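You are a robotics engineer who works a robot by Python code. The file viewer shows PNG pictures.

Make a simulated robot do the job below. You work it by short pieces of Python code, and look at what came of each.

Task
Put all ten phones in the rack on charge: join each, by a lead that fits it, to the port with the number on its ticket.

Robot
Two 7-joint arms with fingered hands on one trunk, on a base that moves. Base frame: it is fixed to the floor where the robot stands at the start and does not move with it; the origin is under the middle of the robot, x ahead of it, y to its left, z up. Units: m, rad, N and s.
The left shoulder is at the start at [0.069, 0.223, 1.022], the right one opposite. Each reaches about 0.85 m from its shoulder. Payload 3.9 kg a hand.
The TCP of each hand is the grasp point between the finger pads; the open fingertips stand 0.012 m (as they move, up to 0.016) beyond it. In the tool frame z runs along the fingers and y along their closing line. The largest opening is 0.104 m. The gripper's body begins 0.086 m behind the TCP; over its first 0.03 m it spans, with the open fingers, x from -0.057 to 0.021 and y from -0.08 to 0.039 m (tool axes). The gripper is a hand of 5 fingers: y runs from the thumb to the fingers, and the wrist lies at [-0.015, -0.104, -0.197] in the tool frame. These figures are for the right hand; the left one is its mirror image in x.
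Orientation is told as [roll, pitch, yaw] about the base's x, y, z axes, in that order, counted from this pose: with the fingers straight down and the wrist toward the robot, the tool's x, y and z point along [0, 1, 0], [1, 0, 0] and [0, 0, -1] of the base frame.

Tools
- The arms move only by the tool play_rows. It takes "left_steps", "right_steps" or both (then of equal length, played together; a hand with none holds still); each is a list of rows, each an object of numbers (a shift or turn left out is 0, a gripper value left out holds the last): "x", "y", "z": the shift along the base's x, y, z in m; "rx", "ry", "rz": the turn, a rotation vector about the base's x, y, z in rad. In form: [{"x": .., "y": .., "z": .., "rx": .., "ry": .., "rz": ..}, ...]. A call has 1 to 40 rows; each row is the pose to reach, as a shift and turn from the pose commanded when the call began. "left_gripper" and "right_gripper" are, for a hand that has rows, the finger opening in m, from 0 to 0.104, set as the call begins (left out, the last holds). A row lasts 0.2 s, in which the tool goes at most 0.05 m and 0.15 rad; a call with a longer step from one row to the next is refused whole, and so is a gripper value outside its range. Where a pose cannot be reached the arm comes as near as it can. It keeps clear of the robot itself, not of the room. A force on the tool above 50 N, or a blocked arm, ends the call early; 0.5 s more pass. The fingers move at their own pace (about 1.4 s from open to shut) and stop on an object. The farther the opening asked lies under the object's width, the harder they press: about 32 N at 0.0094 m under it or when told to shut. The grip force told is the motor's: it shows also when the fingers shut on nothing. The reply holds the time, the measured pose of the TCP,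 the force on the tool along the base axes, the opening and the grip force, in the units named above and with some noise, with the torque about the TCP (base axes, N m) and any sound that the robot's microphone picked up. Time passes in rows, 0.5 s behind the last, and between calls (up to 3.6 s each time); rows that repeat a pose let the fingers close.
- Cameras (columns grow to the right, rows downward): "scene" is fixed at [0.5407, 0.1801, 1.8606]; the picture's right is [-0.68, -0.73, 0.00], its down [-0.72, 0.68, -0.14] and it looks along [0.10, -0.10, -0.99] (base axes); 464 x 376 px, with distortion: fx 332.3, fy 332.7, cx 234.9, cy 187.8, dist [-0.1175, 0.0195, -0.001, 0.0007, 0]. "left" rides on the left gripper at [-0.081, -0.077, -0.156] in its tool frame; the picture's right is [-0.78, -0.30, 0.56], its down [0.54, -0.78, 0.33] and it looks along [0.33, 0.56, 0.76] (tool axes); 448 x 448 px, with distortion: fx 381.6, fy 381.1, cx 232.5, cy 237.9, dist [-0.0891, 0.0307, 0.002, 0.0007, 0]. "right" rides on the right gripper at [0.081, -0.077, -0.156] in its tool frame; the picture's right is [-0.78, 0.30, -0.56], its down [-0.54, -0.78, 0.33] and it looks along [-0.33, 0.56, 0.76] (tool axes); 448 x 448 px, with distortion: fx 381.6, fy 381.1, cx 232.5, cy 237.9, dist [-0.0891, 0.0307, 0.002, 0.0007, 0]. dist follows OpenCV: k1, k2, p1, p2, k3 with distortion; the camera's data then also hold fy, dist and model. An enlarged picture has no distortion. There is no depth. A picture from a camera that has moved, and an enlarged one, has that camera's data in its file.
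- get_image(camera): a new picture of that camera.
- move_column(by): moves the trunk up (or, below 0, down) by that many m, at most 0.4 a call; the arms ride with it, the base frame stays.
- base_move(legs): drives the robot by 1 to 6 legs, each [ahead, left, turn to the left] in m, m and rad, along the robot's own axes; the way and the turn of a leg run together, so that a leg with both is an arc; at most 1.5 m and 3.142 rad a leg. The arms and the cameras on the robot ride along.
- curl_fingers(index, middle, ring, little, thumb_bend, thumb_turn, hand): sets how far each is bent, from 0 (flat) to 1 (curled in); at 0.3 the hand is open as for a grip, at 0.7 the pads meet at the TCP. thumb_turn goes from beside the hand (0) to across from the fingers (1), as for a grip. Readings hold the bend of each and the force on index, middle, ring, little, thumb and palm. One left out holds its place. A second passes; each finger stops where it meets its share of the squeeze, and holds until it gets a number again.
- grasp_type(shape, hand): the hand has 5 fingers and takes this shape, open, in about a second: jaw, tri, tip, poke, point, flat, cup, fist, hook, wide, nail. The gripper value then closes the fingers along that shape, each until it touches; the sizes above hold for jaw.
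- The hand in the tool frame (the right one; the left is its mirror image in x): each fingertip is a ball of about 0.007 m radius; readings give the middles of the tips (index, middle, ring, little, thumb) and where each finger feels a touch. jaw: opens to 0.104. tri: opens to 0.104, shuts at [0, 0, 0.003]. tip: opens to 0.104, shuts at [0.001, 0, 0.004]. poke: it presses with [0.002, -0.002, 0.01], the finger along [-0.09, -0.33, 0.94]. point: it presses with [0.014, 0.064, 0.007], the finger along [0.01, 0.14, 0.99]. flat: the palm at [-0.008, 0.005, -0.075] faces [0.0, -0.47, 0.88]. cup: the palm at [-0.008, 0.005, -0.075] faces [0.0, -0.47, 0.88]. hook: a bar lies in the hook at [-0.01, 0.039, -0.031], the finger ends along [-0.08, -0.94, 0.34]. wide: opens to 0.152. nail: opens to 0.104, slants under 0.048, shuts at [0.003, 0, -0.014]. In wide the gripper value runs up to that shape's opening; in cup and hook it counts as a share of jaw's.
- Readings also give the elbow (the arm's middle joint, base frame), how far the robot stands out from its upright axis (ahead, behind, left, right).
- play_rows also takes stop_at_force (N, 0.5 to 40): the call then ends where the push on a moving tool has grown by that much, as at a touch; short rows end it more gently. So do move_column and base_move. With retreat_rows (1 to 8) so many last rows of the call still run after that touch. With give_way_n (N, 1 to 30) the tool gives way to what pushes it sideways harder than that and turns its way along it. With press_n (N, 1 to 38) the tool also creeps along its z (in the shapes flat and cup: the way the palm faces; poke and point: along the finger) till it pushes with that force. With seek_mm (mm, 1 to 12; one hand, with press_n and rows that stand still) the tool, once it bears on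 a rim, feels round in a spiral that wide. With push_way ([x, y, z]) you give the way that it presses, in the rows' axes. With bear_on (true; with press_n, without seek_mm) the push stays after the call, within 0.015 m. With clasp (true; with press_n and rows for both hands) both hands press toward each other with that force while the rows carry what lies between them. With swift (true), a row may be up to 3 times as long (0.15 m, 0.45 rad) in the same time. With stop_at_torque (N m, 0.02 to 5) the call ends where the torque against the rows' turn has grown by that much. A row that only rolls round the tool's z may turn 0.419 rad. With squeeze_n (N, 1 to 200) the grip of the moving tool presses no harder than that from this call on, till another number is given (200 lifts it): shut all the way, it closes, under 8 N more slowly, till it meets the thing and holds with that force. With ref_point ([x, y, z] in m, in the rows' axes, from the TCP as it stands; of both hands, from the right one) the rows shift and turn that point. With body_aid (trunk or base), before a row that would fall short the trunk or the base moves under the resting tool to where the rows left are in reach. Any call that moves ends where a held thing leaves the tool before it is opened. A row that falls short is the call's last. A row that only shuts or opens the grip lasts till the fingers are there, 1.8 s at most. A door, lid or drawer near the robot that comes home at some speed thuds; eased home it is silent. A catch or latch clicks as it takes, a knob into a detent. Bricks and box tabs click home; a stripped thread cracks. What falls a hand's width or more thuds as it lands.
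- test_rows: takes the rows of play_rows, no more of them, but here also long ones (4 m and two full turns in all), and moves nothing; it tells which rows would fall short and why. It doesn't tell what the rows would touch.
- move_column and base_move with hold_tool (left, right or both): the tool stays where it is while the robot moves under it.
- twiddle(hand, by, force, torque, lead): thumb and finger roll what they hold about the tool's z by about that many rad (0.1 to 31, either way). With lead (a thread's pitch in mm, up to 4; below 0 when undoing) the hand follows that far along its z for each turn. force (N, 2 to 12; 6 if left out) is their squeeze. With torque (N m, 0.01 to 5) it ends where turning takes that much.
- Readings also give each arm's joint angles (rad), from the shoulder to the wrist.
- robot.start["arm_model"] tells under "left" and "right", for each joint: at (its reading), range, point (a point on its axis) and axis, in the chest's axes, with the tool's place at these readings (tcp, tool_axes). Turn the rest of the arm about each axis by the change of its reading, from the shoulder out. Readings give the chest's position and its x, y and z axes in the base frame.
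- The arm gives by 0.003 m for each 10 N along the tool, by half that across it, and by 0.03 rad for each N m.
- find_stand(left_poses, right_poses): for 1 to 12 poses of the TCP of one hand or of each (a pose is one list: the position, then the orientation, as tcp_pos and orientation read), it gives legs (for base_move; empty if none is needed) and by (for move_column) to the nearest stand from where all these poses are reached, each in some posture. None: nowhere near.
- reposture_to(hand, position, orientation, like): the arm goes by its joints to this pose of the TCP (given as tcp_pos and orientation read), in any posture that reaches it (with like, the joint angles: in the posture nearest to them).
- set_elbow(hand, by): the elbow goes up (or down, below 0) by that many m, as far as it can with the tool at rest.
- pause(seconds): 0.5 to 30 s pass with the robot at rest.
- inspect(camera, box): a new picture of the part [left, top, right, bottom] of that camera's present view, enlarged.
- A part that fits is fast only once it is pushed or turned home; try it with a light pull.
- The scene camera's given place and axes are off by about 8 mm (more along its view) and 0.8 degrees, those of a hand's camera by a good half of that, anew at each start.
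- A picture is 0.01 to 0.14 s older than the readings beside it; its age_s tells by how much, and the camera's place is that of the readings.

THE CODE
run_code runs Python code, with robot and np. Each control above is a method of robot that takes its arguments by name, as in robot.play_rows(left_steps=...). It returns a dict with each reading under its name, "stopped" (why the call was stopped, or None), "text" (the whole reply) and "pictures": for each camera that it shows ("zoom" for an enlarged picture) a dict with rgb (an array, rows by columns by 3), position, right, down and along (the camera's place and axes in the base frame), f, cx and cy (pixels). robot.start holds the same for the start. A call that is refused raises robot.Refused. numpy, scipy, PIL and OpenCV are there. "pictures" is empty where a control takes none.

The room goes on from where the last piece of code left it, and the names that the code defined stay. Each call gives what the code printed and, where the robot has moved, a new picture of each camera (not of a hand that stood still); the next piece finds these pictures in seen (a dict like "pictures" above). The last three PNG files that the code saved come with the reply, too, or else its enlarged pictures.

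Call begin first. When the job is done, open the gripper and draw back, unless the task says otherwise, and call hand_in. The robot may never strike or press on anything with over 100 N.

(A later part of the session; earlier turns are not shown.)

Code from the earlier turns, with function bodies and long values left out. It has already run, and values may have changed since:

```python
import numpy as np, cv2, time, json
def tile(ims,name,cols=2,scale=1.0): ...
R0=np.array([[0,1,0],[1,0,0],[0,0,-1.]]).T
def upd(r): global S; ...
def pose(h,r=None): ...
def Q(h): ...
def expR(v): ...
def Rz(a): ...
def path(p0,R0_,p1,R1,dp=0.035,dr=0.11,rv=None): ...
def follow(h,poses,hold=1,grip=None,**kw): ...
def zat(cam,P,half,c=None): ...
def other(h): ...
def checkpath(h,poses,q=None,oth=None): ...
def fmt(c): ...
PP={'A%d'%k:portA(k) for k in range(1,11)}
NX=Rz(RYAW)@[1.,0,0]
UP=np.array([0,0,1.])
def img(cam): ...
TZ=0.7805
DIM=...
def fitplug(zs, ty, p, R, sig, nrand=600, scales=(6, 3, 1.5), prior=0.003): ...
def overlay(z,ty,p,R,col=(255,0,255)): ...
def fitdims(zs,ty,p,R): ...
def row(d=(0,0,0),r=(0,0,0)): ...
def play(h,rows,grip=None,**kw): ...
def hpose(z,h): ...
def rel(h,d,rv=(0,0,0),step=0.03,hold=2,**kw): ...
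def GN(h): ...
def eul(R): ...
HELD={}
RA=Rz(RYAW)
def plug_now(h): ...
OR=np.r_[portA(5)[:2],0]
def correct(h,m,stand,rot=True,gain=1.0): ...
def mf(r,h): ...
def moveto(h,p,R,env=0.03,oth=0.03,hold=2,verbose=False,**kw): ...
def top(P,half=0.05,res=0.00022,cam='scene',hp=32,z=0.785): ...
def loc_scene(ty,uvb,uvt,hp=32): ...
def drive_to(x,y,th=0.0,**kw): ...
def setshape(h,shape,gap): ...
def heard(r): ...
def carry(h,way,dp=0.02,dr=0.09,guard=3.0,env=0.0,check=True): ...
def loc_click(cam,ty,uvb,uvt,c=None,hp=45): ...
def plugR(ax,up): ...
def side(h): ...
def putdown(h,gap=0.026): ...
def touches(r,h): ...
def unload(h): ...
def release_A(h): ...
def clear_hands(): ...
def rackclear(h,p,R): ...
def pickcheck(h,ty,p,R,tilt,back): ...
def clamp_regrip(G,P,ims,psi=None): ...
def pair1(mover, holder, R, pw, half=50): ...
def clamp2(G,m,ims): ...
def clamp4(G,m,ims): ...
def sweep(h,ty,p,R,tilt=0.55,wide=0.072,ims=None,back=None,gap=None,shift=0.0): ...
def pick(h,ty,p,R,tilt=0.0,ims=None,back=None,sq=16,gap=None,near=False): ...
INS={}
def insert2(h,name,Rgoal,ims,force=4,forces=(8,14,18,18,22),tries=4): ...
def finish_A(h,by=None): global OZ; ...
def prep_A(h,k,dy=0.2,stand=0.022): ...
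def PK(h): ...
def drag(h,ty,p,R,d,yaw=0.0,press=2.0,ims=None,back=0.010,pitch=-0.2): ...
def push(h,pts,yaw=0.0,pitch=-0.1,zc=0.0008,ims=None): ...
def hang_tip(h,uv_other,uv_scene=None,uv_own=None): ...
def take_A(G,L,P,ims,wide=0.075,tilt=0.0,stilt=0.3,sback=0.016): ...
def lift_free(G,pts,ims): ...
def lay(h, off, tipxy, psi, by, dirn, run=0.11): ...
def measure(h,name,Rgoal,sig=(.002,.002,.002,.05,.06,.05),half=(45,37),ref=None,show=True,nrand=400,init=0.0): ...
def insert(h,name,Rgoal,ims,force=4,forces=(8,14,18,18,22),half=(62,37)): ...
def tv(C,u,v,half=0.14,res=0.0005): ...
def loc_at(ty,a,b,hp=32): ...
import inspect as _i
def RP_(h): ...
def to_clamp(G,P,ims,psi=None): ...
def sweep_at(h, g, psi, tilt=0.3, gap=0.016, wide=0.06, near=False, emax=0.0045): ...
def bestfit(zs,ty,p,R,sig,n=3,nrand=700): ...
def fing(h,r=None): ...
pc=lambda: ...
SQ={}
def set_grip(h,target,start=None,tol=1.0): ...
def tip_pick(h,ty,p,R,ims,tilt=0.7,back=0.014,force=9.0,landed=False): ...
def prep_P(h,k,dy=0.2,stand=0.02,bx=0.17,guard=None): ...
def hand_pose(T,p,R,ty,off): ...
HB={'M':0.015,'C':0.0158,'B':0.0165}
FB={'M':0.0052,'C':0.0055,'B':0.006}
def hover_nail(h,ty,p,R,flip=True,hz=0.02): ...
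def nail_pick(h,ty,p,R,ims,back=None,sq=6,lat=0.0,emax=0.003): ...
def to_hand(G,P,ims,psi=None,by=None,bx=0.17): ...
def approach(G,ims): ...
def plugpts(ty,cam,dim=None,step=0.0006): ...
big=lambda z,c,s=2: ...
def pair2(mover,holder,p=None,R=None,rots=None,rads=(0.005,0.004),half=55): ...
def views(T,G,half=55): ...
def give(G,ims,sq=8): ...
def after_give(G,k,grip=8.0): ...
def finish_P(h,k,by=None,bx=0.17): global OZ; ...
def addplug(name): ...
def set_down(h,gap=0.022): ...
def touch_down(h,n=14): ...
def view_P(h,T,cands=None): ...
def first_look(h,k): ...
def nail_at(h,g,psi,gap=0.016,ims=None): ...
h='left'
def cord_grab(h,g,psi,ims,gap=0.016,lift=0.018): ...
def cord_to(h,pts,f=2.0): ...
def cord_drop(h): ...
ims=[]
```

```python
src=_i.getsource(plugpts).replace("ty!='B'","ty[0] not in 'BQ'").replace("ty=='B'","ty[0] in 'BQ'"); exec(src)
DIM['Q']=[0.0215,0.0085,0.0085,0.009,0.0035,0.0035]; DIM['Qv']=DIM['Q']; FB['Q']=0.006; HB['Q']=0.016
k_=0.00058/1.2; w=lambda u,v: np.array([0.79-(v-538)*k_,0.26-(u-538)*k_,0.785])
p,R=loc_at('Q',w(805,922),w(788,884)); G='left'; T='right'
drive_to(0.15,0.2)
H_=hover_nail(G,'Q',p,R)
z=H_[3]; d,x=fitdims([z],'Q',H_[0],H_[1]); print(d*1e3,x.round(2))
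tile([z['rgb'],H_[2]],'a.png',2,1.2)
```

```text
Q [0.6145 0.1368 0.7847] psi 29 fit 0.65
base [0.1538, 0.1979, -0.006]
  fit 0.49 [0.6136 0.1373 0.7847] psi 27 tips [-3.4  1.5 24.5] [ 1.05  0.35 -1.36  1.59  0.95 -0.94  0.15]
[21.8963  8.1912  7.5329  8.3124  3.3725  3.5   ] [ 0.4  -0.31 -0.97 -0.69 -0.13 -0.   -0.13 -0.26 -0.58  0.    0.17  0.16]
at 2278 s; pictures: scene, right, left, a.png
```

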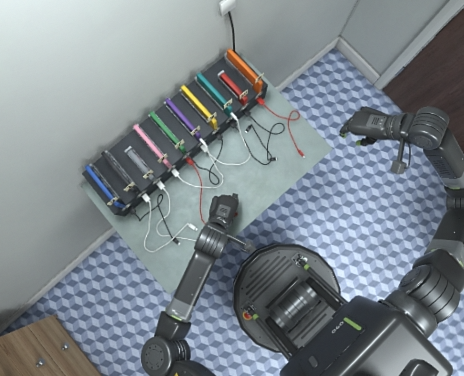

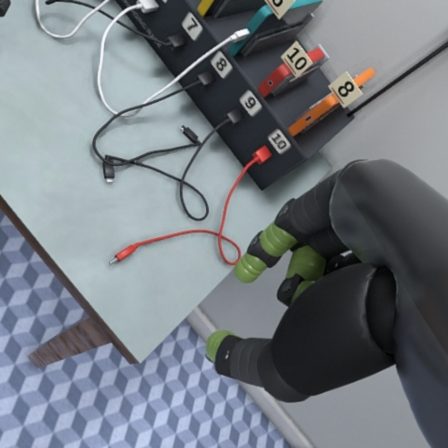

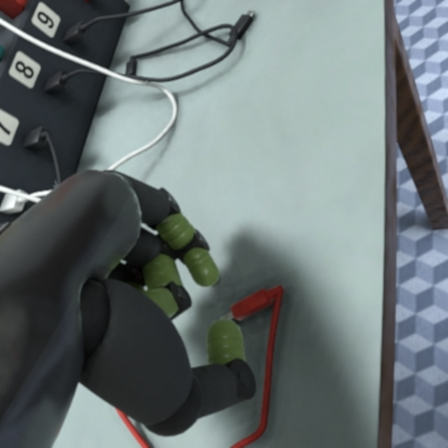

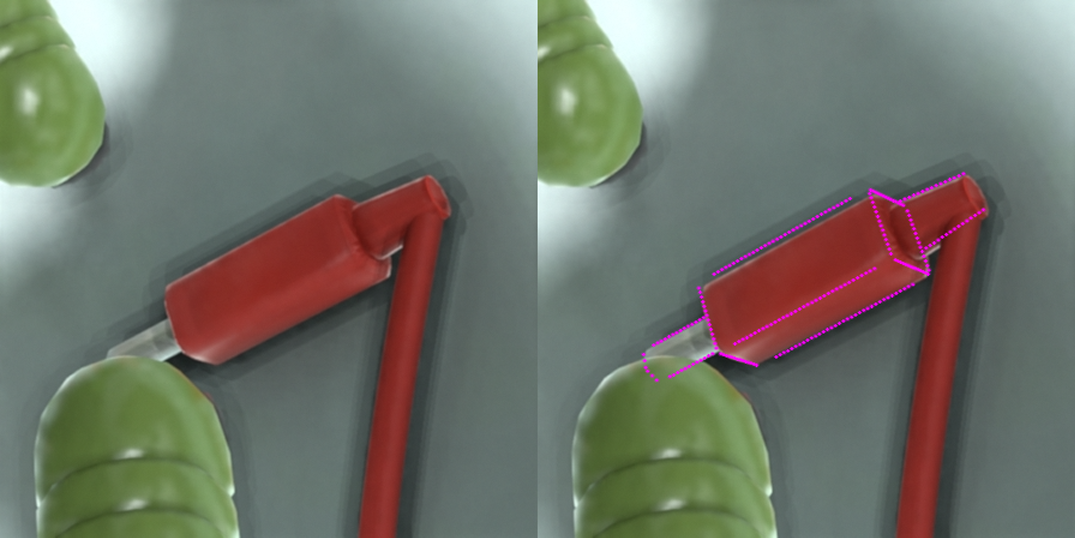

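```python
DIM['Q']=[0.022,0.0081,0.008,0.0088,0.0034,0.0034]; DIM['Qv']=DIM['Q']
def station(T,ty,P,psi,off=0.13):
    setshape(T,'tip',DIM[ty][2]+0.012)
    r=moveto(T,*hand_pose(T,np.array(P,float),Rz(psi),ty,off),oth=0.02,env=0.02); print('  T',Q(T).round(2)); return r is not None
def refit_own(G,wide=True):
    H=HELD[G]; ty=H['ty']; p,R=plug_now(G); z=zat(G,p-0.012*R[:,0],45); ph,Rh=hpose(z,G); p=ph+Rh@H['pt']; R=Rh@H['Rt']
    piv=p-(FB[ty]+0.0015)*R[:,0]; out=[]
    for b in ((0.15,0,-0.2,-0.4,-0.6) if wide else (0,)):
        R1=R@expR([0,b,0]); out.append(fitplug([z],ty,piv+(FB[ty]+0.0015)*R1[:,0],R1,(.0015,.001,.0015,.06,.08,.06),nrand=400,prior=0.006))
    p,R,sc=max(out,key=lambda o:o[2]); H.update(pt=Rh.T@(p-ph),Rt=Rh.T@R); print('  own fit %.2f'%sc,eul(R),[round(o[2],2) for o in out]); return sc,overlay(z,ty,p,R)
def lift_to(G,P,psi,ims,off=0.016):
    T=other(G); ty=HELD[G]['ty']; s=side(G); P=np.array(P,float)
    p0,Rp=plug_now(G); a0=np.arctan2(Rp[1,0],Rp[0,0])
    cd=lambda a: (np.arctan2(*(Rz(a-a0)@pose(G)[1][:,0]*-s)[[1,0]])*-s+0.9)%(2*np.pi)-0.9
    da=(cd(psi)-cd(a0))*-s; Rr=lambda a: Rz(a)@Rp
    way=[(p0+[0,0,0.02],Rp),(np.r_[p0[:2]*0.8+0.2*P[:2],P[2]-0.035],Rr(da*0.4)),(np.r_[p0[:2]*0.4+0.6*P[:2],P[2]-0.01],Rr(da*0.8)),(P,Rr(da))]
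    if carry(G,way,guard=None,dp=0.014,dr=0.1) is None: return False
    fing(G)
    if touches(S,G) is None: return False
    sc,im=refit_own(G); ims.append(im)
    if sc<0.22: return False
    return come(G,ims,off)
def come(G,ims,off=0.016):
    T=other(G); ty=HELD[G]['ty']; p,R=plug_now(G); R=plugR(R[:,0],UP)
    p1,R1=hand_pose(T,p,R,ty,0.045); pT,RT=hand_pose(T,p,R,ty,off)
    ps=path(*pose(T),p1,R1)+path(p1,R1,pT,RT,0.01); c=checkpath(T,ps); print('  come',fmt(c))
    if c['err']>0.003 or c['env']<0.008 or c['oth']<0.008: return False
    r=follow(T,ps,hold=3); fing(G); zs,im=views(T,G); ims+=im; INS['zs']=zs; return True
P=[0.68,0.17,0.885]; psi=0.5; ims=[]
ok=station(T,'Q',P,psi) and nail_pick(G,'Q',H_[0],H_[1],ims) and lift_to(G,P,psi,ims); print(ok)
tile(ims[:-2],'b.png',3,0.8); tile(ims[-2:],'a.png',2,1.5)
```

```text
T [ 0.44  0.63 -0.27  1.61  1.52 -1.39  2.05]
  fit 0.57 tips in plug frame [-3.5  1.3 25. ] dyaw -3.3
  touch -1.8 True
  fit 0.71 tips in plug frame [-6.8 -0.6  2.1] dyaw 0.9
   gap 4.9 grip 6.4 idx [ -4.1   7.4 -14.4] th [ -3.3 -12.  -16.8] F 7.8 5.0 touch (array([ -3.6,   5.6, -10.7]), array([ -2.1,  -6.3, -12.5])) [0.2 0.3 3. ]
   gap 4.3 grip 6.2 idx [ -4.1   7.4 -14.4] th [ -3.3 -12.  -16.8] F 4.3 4.1 touch (array([ -3.2,   2. , -12.6]), array([ -1.7,  -5.8, -13.7])) [-0.1 -0.3 -0.1]
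  in hand [0.3 0.4 2.3] [-0.4 -2.3  0.3] fit 0.48
carry err 0.0000 m 0.74 env 0.015 arm 0.160 body 0.187 oth 0.060 n 11 q [ 1.19  0.35 -1.24  1.44  1.22 -1.04 -0.1 ]
  F [ 0.7  0.1 -0.2] gap 0.0043 grip 6.2 [ 1.199  0.34  -1.246  1.429  1.223 -1.042 -0.108] []
   gap 4.3 grip 6.2 idx [ -4.1   7.4 -14.4] th [ -3.3 -12.  -16.8] F 4.2 4.1 touch (array([ -2.7,   2.3, -13.1]), array([ -2.2,  -6.4, -14. ])) [ 0.7  0.1 -0.2]
  own fit 0.58 [-2.8 -0.9 27.2] [np.float64(0.56), np.float64(0.58), np.float64(0.53), np.float64(0.22), np.float64(0.18)]
  come err 0.0000 m 0.66 env 0.046 arm 0.124 body 0.173 oth 0.013 n 6 q [ 0.55  0.45 -0.47  1.61  1.34 -1.24  2.23]
   gap 4.3 grip 5.8 idx [ -4.1   7.4 -14.4] th [ -3.3 -12.  -16.8] F 4.2 4.2 touch (array([ -3.4,   1. , -13.3]), array([ -2.5,  -6.1, -13.9])) [ 0.1  0.  -0. ]
  tips in plug frame [-25.4 -11.   -0.1]
True
at 2297 s; pictures: scene, right, left, b.png, a.png
```

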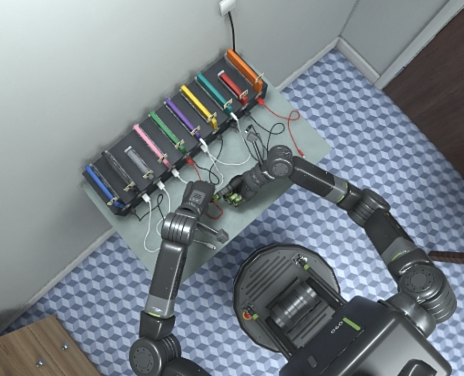

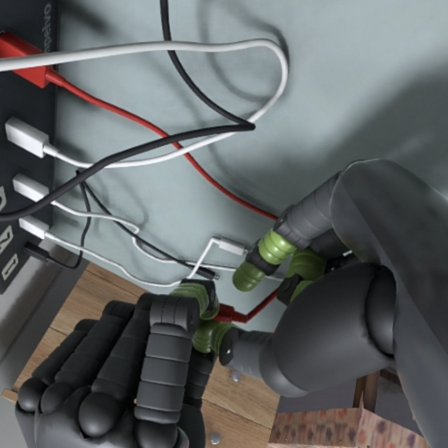

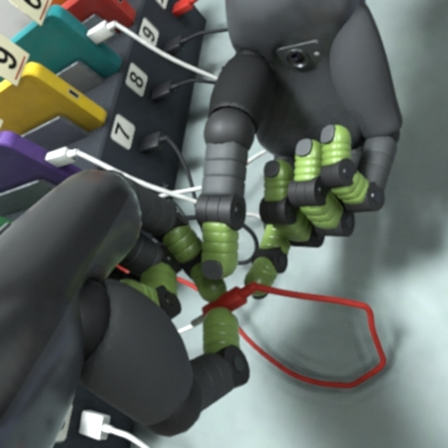

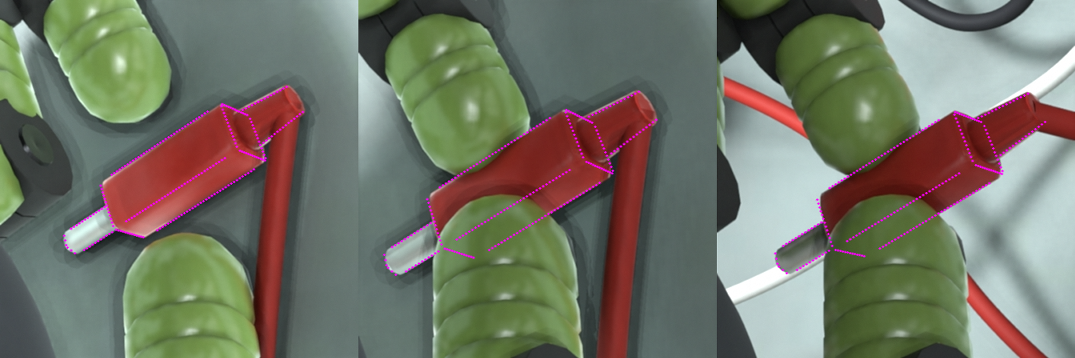

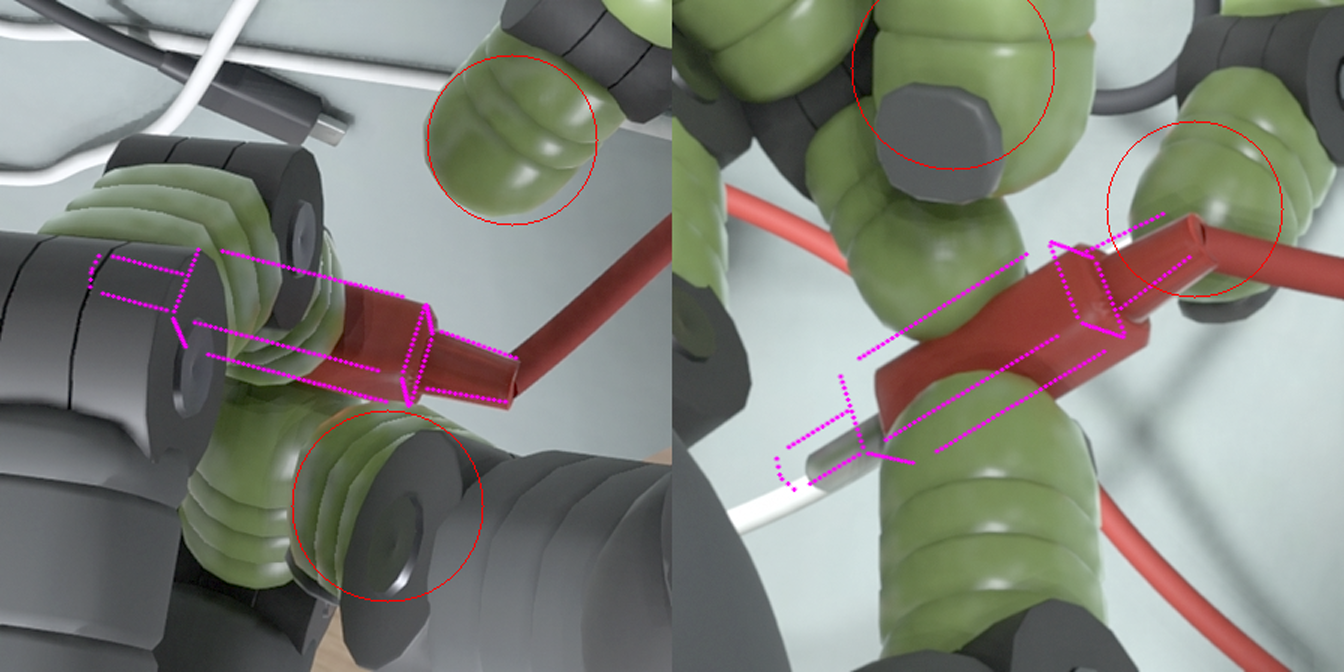

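```python
def take(G,t,ims,d=(0,0,0)):
    # t: measured place of the taker's tips in the plug frame (mm)
    T=other(G); ty=HELD[G]['ty']; p,R=plug_now(G)
    r=rel(T,R@(np.array([-HB[ty],0,0])-np.array(t)*1e-3),step=0.006,hold=2); print('  F',mf(r,T).round(1))
    zs,im=views(T,G); ims+=im
    r=play(T,[row()]*6,grip=0.0,squeeze_n=6); fing(T); fing(G); tc=touches(r,T); ft=np.array(r[T+'_fingertips'])
    if tc is None or tc[0].ndim==0 or tc[1].ndim==0 or not DIM[ty][2]+0.0075<ft[0,1]-ft[4,1]<DIM[ty][2]+0.0145 or abs(ft[0,0]-ft[4,0])>0.004:
        zs,im=views(T,G); ims+=im; print('doubtful pinch'); return False
    return give(G,ims)
ims=[]; ok=take(G,[-25.4,-11,-0.1],ims); print(ok); tile(ims,'a.png',2,1.1)
```

```text
F [-0.2  0.1 -0.4]
  tips in plug frame [-15.3  -0.1   1.4]
   gap 0.0 grip 5.9 idx [0.7 5.7 5.3] th [ -0.3 -12.    4.1] F 10.6 7.6 touch (array([2. , 1.3, 4.3]), array([ 0.8, -6.7,  3.2])) [-0.5 -0.8 -0.1]
   gap 4.4 grip 6.2 idx [ -4.1   7.4 -14.4] th [ -3.3 -12.  -16.8] F 7.0 5.9 touch (array([ -4.7,   1.8, -10.5]), array([ -2.9,  -6.4, -13.3])) [0.6 0.6 1.4]
   gap 0.0 grip 6.0 idx [0.7 4.8 4.2] th [ -1.3 -12.5   4. ] F 8.1 8.1 touch (array([0.6, 1.2, 4.4]), array([ 0.1, -7.5,  3.9])) [-0.3 -0.5  0.1]
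   gap 0.0 grip 8.7 idx [2.2 5.1 4.2] th [  1.2 -12.3   3.6] F 9.9 9.9 touch (array([1.6, 1.3, 4.2]), array([ 1.1, -8. ,  3.5])) [ 0.1 -0.3  0.1]
  in hand [-1.5  0.9  0.6] [-5.8 -1.9  4.8] fit 0.53 differ [ 1.6 -2.9  0.3]
True
at 2304 s; pictures: scene, right, left, a.png
```

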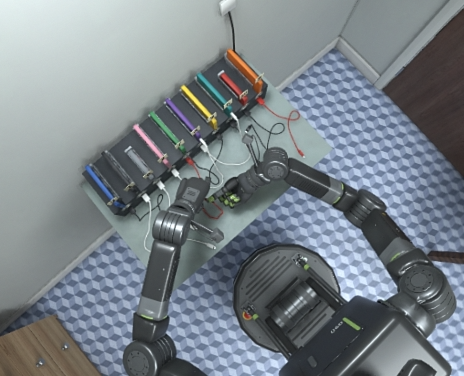

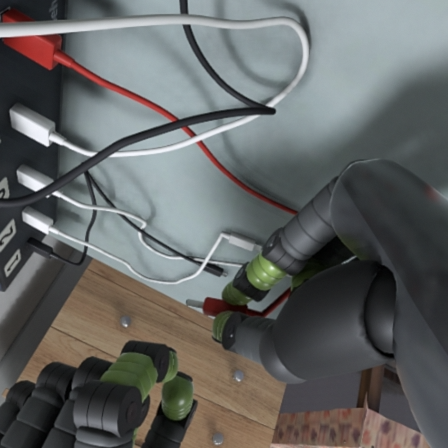

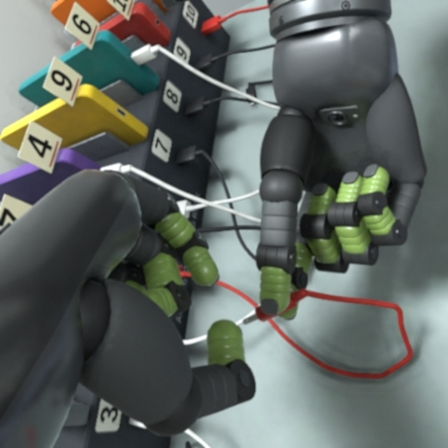

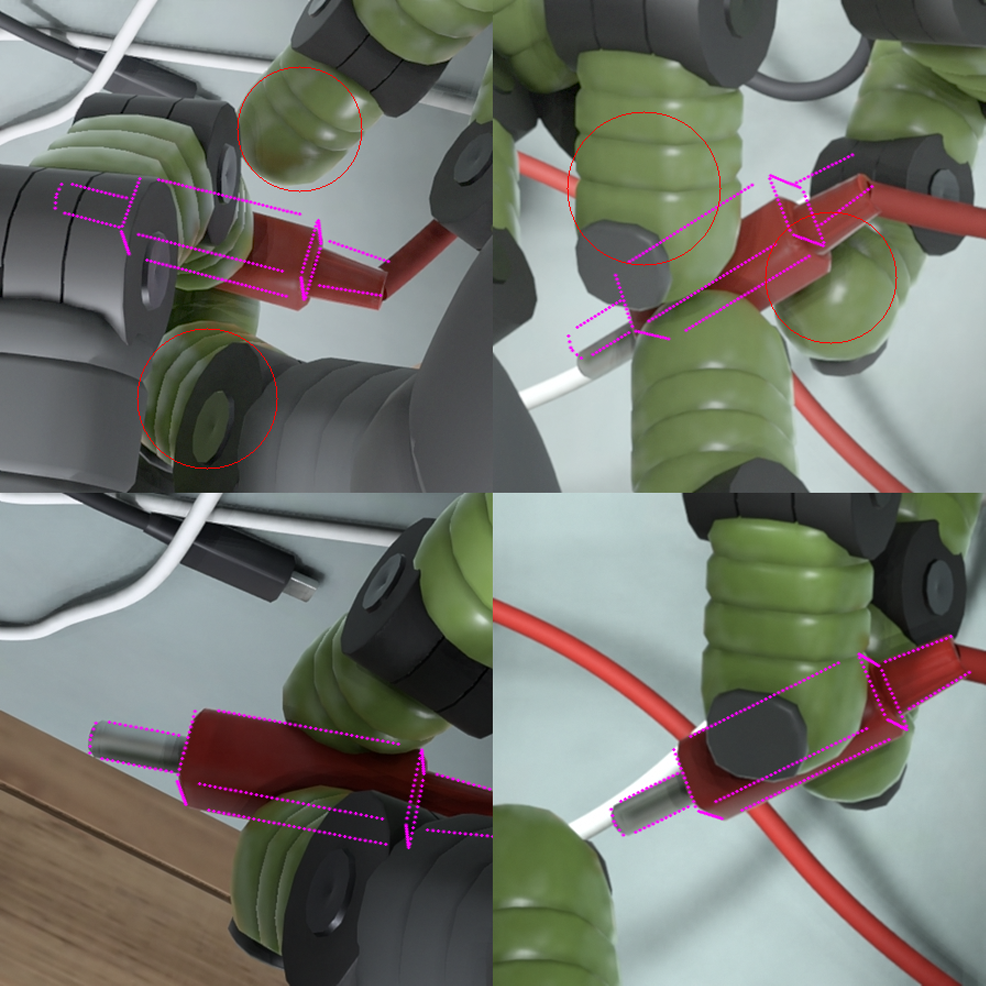

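```python
def press_home(h,forces=(8,14,18,18,22)):
    snd=[]
    for F_ in forces:
        if F_>=8 and HELD[h]['ty']!='A' and SQ.get(h,20)<15:
            SQ[h]=17; r=play(h,[row()]*4,grip=0.0,squeeze_n=17); fing(h)
            if r['stopped']: break
        r=play(h,[row()]*10,press_n=F_,push_way=[float(v) for v in NX]); snd+=heard(r)
        print('  press',F_,(RA.T@(pose(h)[0]-OR)*1e3).round(1),mf(r,h).round(1),r[h+'_grip_force'],heard(r))
        if any('snap' in s or 'click' in s for s in snd) or r['stopped']: break
    return snd
def after_give(G,k,grip=8.0):
    T=other(G); s=side(G)
    if S[T+'_grip_force']<6 and not set_grip(T,grip,start=12): return False
    rel(G,[-0.02,0.05*s,0.04])
    p=plug_now(T)[0]; y=PP['P%d'%k][1]
    if moveto(G,[0.62,s*max(s*p[1],s*y)+s*0.30,1.0],Rz(-s*1.2)@R0) is None: return False
    p,R=plug_now(T)
    if carry(T,[(np.r_[min(p[0],0.71),p[1]*0.6+0.4*y,0.915],Rz(0.4*s))],guard=None) is None: return False
    fing(T); return prep_P(T,k)
ok=after_give(G,3); print(ok); fing(T)
if ok: m=first_look(T,3); tile(m['ims'],'a.png',2,1.2)
```

```text
carry err 0.0015 m 0.05 env 0.051 arm 0.128 body 0.150 oth 0.236 n 17 q [ 1.24  0.19 -1.46  1.74  0.43 -1.96  2.82]
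  F [-0.2  0.2 -0.1] gap 0.0 grip 8.0 [ 1.155  0.176 -1.368  1.752  0.323 -2.012  2.733] []
   gap 0.0 grip 8.0 idx [2.  5.5 4.8] th [  1.2 -12.3   3.6] F 9.5 9.6 touch (array([ 2.5, -0.2,  4.1]), array([ 1.2, -7.1,  4. ])) [-0.2  0.2 -0.1]
base [0.1624, 0.4361, 0.001]
carry err 0.0001 m 0.06 env 0.047 arm 0.180 body 0.194 oth 0.336 n 10 q [ 1.08  0.36 -1.11  1.46  0.22 -1.91  2.66]
  F [ 0.5 -0.1 -0.4] gap 0.0 grip 8.1 [ 1.168  0.394 -1.248  1.461  0.346 -1.885  2.754] []
view left [0.666 0.615 1.019] 0.75 (235, 90) err 0.0000 m 0.64 env 0.108 arm 0.127 body 0.218 oth 0.156 n 10 q [ 1.11  0.44 -0.9   1.03  1.78 -1.07 -1.1 ]
True
   gap 0.0 grip 7.8 idx [1.8 5.8 4.7] th [  0.3 -11.7   3.1] F 9.1 9.2 touch (array([1.4, 2.5, 4.5]), array([ 0.9, -6. ,  3.9])) [ 0.1  0.2 -0.3]
lock 0.87 0.67 fit 0.45 tip-port [-18.1   0.2  -2.4] ang [ 1.2 -1.   0.8]
at 2326 s; pictures: scene, right, left, a.png
```

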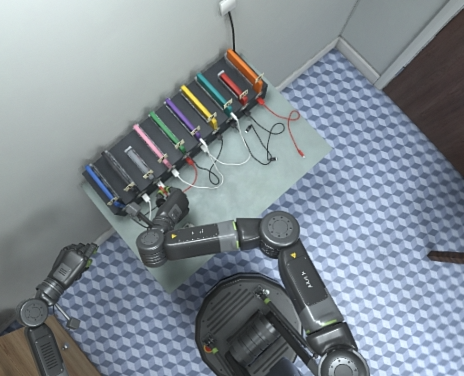

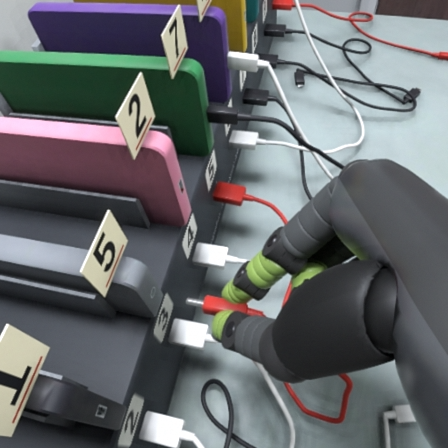

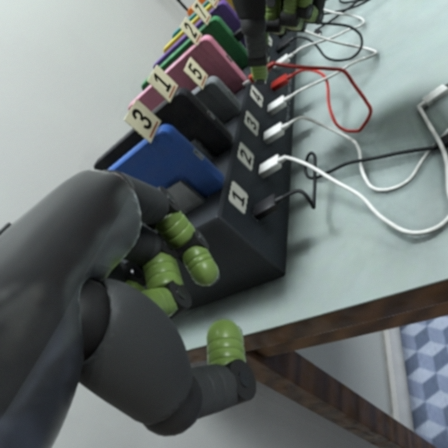

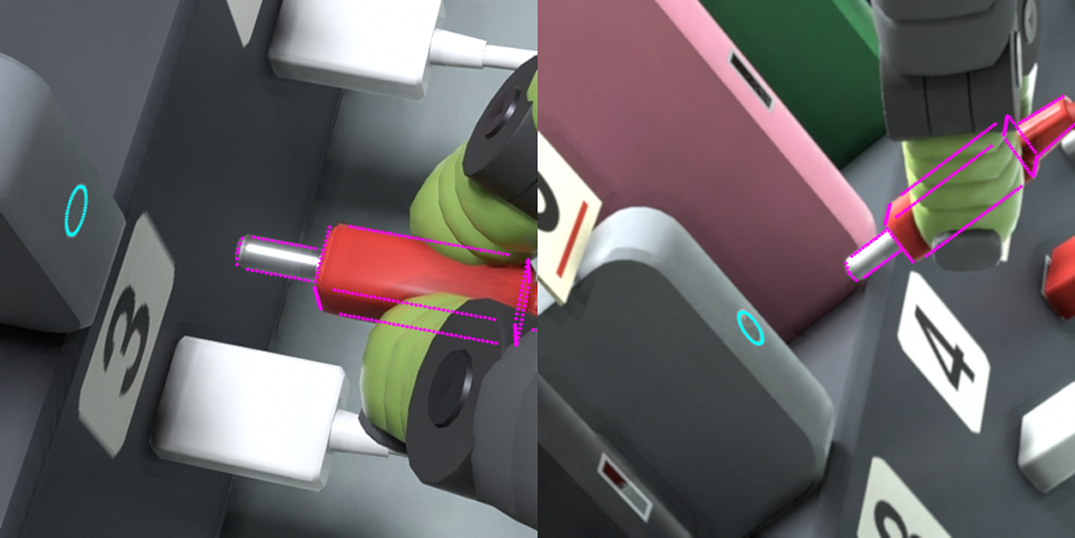

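```python
correct(T,m,0.005); ims=[]
ok=insert2(T,'P3',RA,ims,force=3,forces=(4,7,10,12,13),tries=4); print(ok); fing(T); tile(ims,'c.png',2,1)
```

```text
lock 0.79 0.99 fit 0.41 tip-port [-5.6  0.4 -0.4] ang [ 0.9  0.1 -1.1]
  advance stopped in row 13 (r [0.2 0.  0.1] []
lock 0.38 0.98 fit 0.28 tip-port [ 2.6 -1.9  1. ] ang [ 0.7 -3.5 -3.1]
  press 4 [-26.3 117.7 902.8] [-2.9  0.2  0. ] 7.9 []
  press 7 [-25.4 117.2 902.6] [-5.3  0.1  0.3] 7.9 []
   gap 0.0 grip 17.2 idx [0.6 8.7 4.9] th [ 0.4 -7.8  2.5] F 16.7 18.0 touch (array([1.1, 5. , 4.2]), array([-0.1, -3.1,  3.3])) [-4.9  0.4  0.5]
  press 10 [-22.2 117.7 902.2] [-8.1  1.5  0.7] 16.9 []
  press 12 [-21.8 117.6 901.9] [-10.9   0.9   0.6] 17.3 []
  press 13 [-18.4 117.9 902.6] [-10.5   1.8   0.9] 17.4 ['heard: snap']
lock 0.17 0.87 fit 0.21 tip-port [13.6 -4.9 -1.1] ang [ 1.8 -0.1 -4.1]
True
   gap 0.9 grip 17.4 idx [0.9 8.2 4.1] th [-0.3 -8.4  2.3] F 16.3 19.2 touch (array([0.8, 3.9, 4.3]), array([ 0.2, -3.9,  2.7])) [-10.5   1.8   0.9]
at 2342 s; pictures: scene, right, c.png
```

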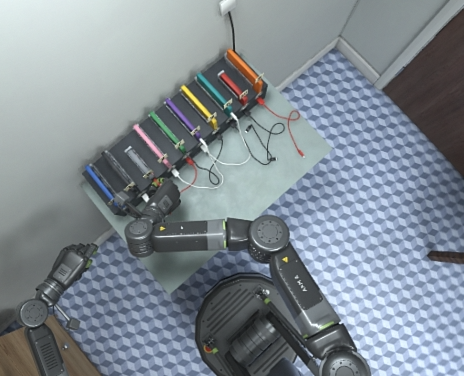

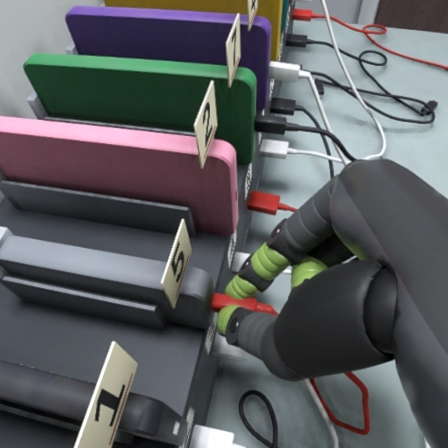

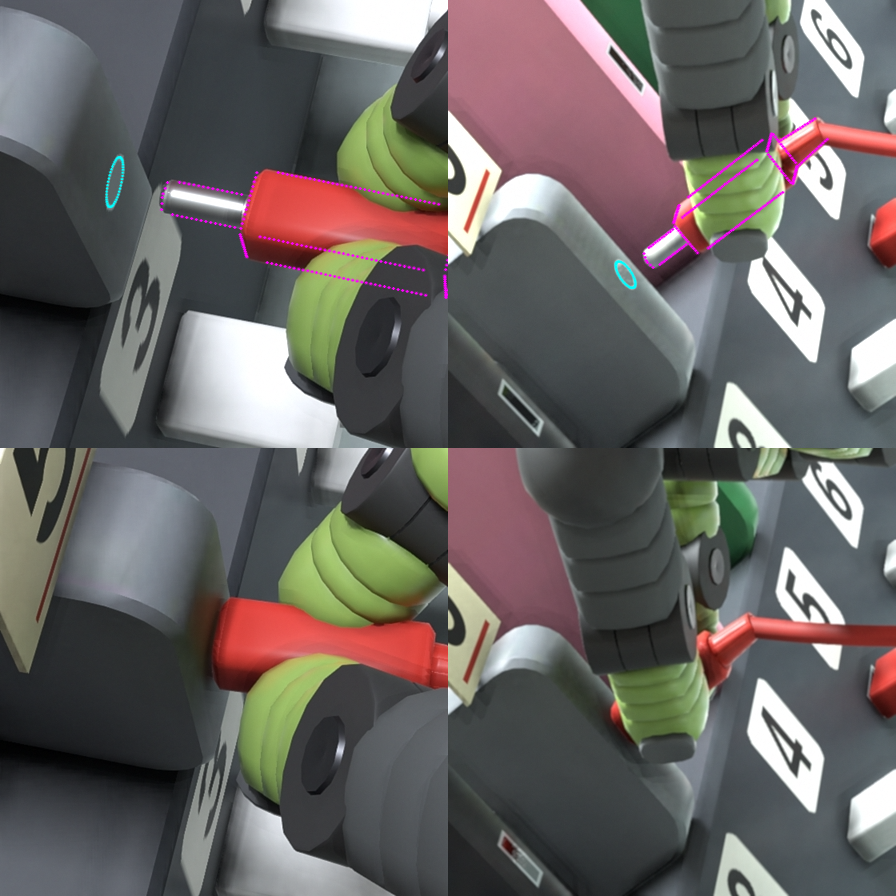

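```python
finish_P(T,3,0.40,0.13); addplug('P3')
```

```text
released at [-1.7  1.9 -0.8] []
parked True [ 0.98  1.84 -0.98  2.09  1.75 -0.83 -0.08] [ 1.59  1.78 -1.45  2.12  1.63 -1.   -0.01]
base [0.1381, 0.3982, 0.005]
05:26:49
at 2361 s; pictures: scene, right, left, a.png, b.png
```

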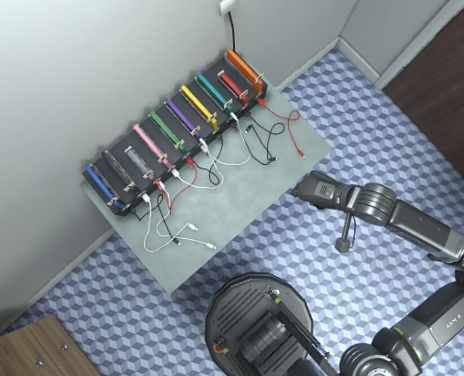

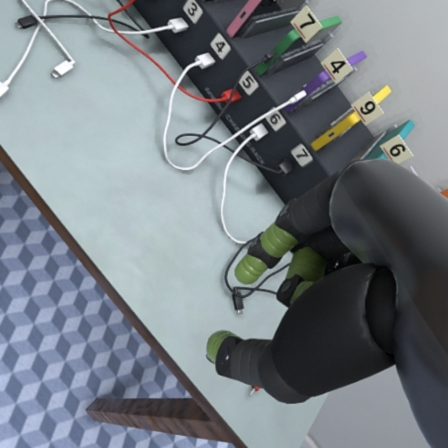

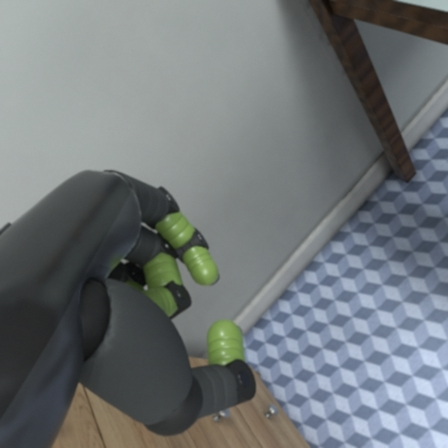

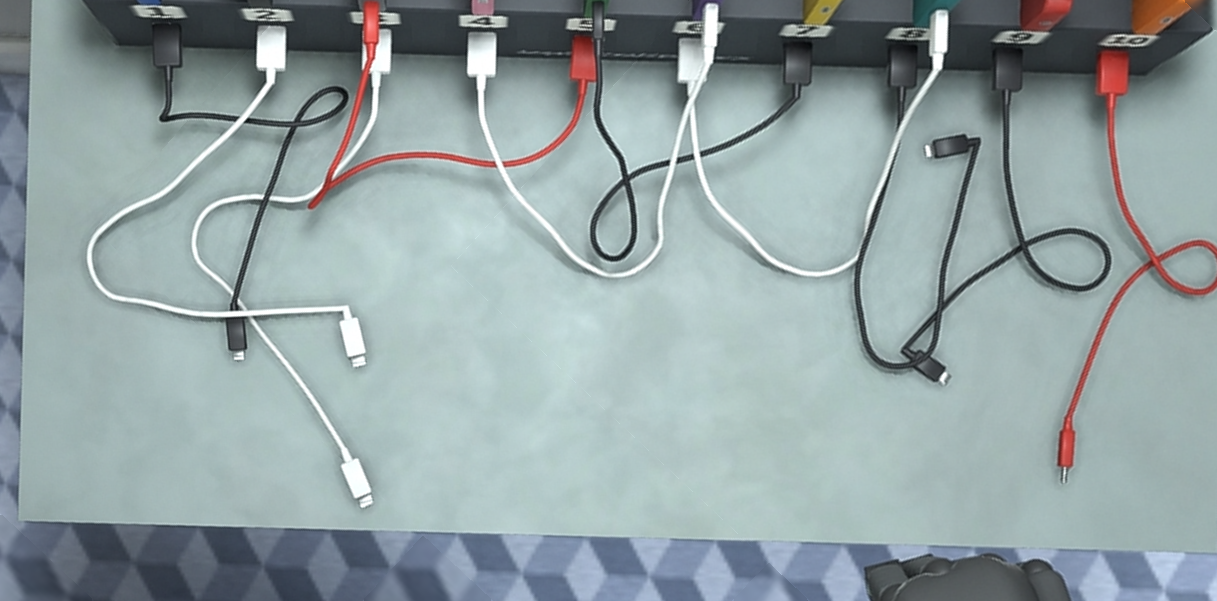

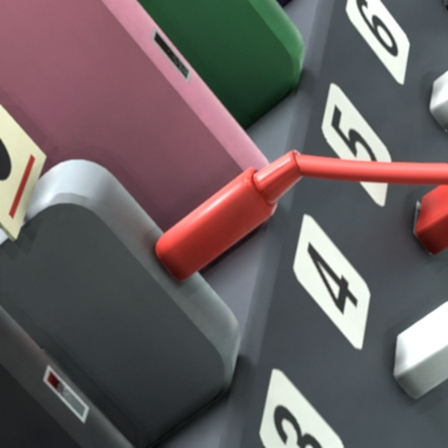

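```python
def turn_plug(h,ty,L,xy,psi,ims,back=0.011,hz=0.014):
    # nail pick with the front toward the camera, turn low over the table, put down
    if not pick(h,ty,L[0],L[1],ims=ims,sq=6,back=back): return None
    p0,Rp=plug_now(h); s=side(h); a0=np.arctan2(Rp[1,0],Rp[0,0]); cd=lambda a:(a*-s+0.9)%(2*np.pi)-0.9; da=(cd(psi)-cd(a0))*-s
    z=TZ+DIM[ty][2]/2+hz; piv=lambda c,R: np.r_[c[:2],z]+back*R[:,0]
    c0=p0-back*Rp[:,0]; c1=np.r_[xy,0]-back*Rz(psi)[:,0]
    way=[(piv(c0+(c1-c0)*t,Rz(a0+da*t)),Rz(da*t)@Rp) for t in (0,0.25,0.5,0.75,1)]
    if carry(h,way,guard=None,dp=0.01,dr=0.1) is None: return None
    fing(h); p,R=putdown(h,gap=DIM[ty][1]+0.01); rel(h,[0,0,0.0],hold=2)
    z=zat(h,p-0.01*R[:,0],55); p,R,sc=bestfit([z],ty,p,R,[.004,.004,0,0,0,.15],n=2); ims.append(overlay(z,ty,p,R)); print('  down at',p,eul(R),'%.2f'%sc); return p,R
L=loc_scene('C',(352,338),(360,365)); drive_to(0.14,0.10)
ims=[]; L2=turn_plug('left','C',L,[0.635,0.19],np.radians(-15),ims); ims.append(img('left')); tile(ims,'a.png',2,1)
```

```text
C [0.6473 0.256  0.7838] psi -167 fit 0.79
base [0.1346, 0.1012, 0.003]
  land: fit 0.50 corr [ 1.5 -0.4] dyaw -0.8 height 17.3
  touch at -2.1 mm True
  gap 0.0078 -> 0.0075 grip 6.3 [4.3, 0.1, 0.0, 0.0, 4.4, 0.1]
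  in hand [ 0.6  0.7 -1. ] [-2.2  5.  -0.6] fit 0.46
carry err 0.0002 m 0.23 env 0.015 arm 0.145 body 0.162 oth 0.338 n 29 q [ 1.45  0.14 -1.95  1.35  1.17 -1.71  2.63]
  F [-0.4 -0.3 -0.3] gap 0.0075 grip 6.6 [ 1.1    0.18  -1.41   1.353  0.651 -2.014  2.382] []
   gap 7.5 grip 6.6 idx [ -4.   10.4 -14.1] th [ -2.9 -13.4 -14.8] F 4.6 4.7 touch (array([ -1.3,   4.3, -10.5]), array([ -1.9,  -7.2, -12.6])) [-0.4 -0.3 -0.3]
stopped: stopped in row 11 (left hand): the force on the tool changed by as much as was asked; the commanded pose now lies on the row's line, as far along as the tool got
  down at [0.635  0.1851 0.7838] [ 0.   0.  -7.2] 0.09
at 2389 s; pictures: scene, right, left, a.png
```

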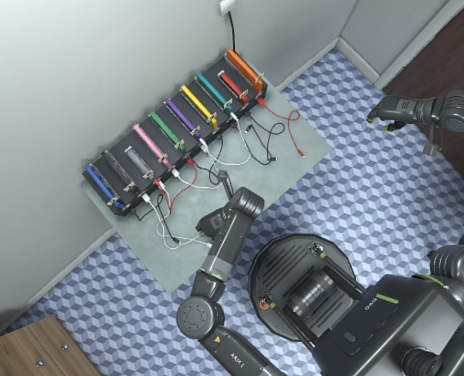

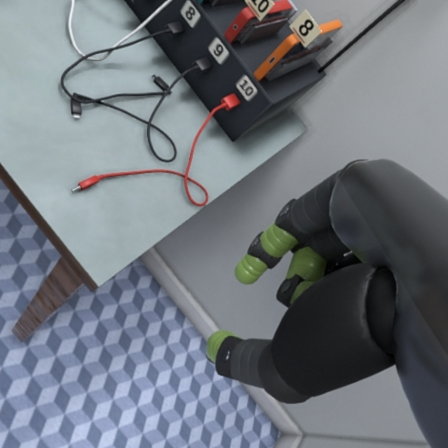

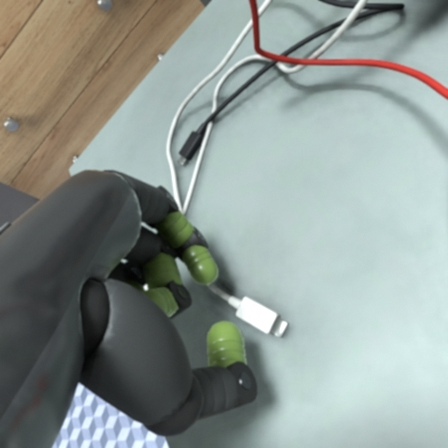

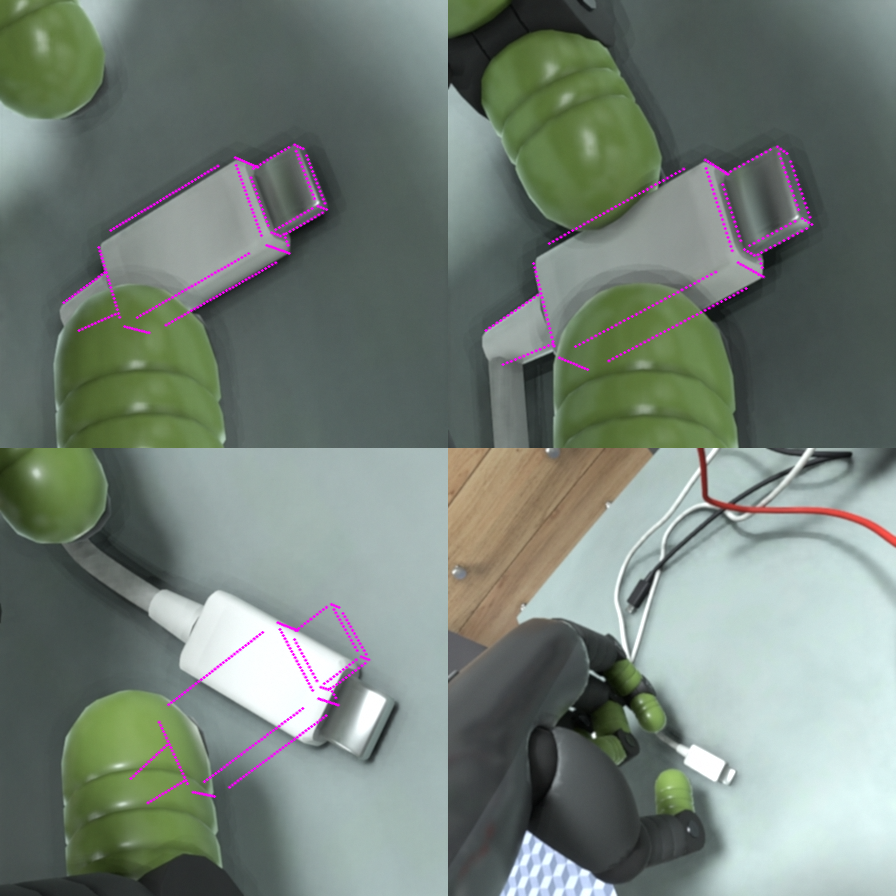

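```python
L=loc_click('left','C',(257,315),(285,331)); G='right'; T='left'
P=[0.68,0.21,0.885]; psi=-0.6; ims=[]
rel('left',[-0.02,0.08,0.08])
ok=station(T,'C',P,psi,off=0.15)
H_=hover_nail(G,'C',L[0],L[1]) if ok else None
ok=H_ is not None and H_[4]>0.3 and nail_pick(G,'C',H_[0],H_[1],ims) and lift_to(G,P,psi,ims); print(ok)
if ok: tile(ims[:-2],'b.png',3,0.8); tile(ims[-2:],'a.png',2,1.5)
else: tile(ims+[H_[2]],'a.png',3,1)
```

```text
C [0.6344 0.1789 0.7838] psi -67 fit 0.64
  T [ 1.08  0.99 -1.31  1.17  2.35 -1.19  1.49]
  fit 0.49 [0.632  0.1804 0.7838] psi -69 tips [-2.   0.2 26.4] [ 1.25  0.19 -1.66  1.5   0.62 -1.07  1.16]
  fit 0.49 tips in plug frame [-1.9  0.2 26.4] dyaw -2.3
  touch -2.2 True
  fit 0.55 tips in plug frame [-5.9 -1.   5. ] dyaw -2.6
   gap 7.4 grip 5.8 idx [  4.5   9.5 -13.8] th [  2.2 -12.9 -14.2] F 8.1 5.5 touch (array([ 2.6,  7.3, -9.5]), array([  2. ,  -7.6, -12.4])) [-0.3 -0.5  3.5]
   gap 6.7 grip 6.0 idx [  4.5   9.5 -13.8] th [  2.2 -12.9 -14.2] F 5.0 5.0 touch (array([  1.9,   4. , -10.9]), array([  2.4,  -6.6, -13.7])) [ 0.  -0.4 -0.1]
  in hand [ 0.5  1.1 -0.8] [-4.  -3.3 -2.3] fit 0.39
carry err 0.0000 m 0.53 env 0.016 arm 0.170 body 0.187 oth 0.121 n 11 q [ 1.35  0.13 -1.46  1.21  1.29 -0.9   0.02]
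  F [ 0.1 -0.1  0.5] gap 0.0067 grip 6.2 [ 1.422  0.148 -1.585  1.23   1.37  -0.82   0.056] []
   gap 6.7 grip 6.2 idx [  4.5   9.5 -13.8] th [  2.2 -12.9 -14.2] F 5.0 4.9 touch (array([  1.9,   4. , -11.7]), array([  2.4,  -7.2, -13.1])) [ 0.1 -0.1  0.5]
  own fit 0.31 [ -5.5  -5.1 -34.2] [np.float64(0.29), np.float64(0.31), np.float64(0.28), np.float64(0.15), np.float64(0.17)]
  come err 0.0000 m 0.55 env 0.042 arm 0.155 body 0.266 oth 0.014 n 6 q [ 0.93  0.82 -1.11  1.36  2.11 -0.97  1.72]
   gap 6.7 grip 6.3 idx [  4.5   9.5 -13.8] th [  2.2 -12.9 -14.2] F 4.6 4.7 touch (array([  1.6,   3.3, -11.2]), array([  2.8,  -7.5, -13. ])) [-0.   0.1  0.3]
  tips in plug frame [-25.4  11.9   1.1]
True
at 2419 s; pictures: scene, right, left, b.png, a.png
```

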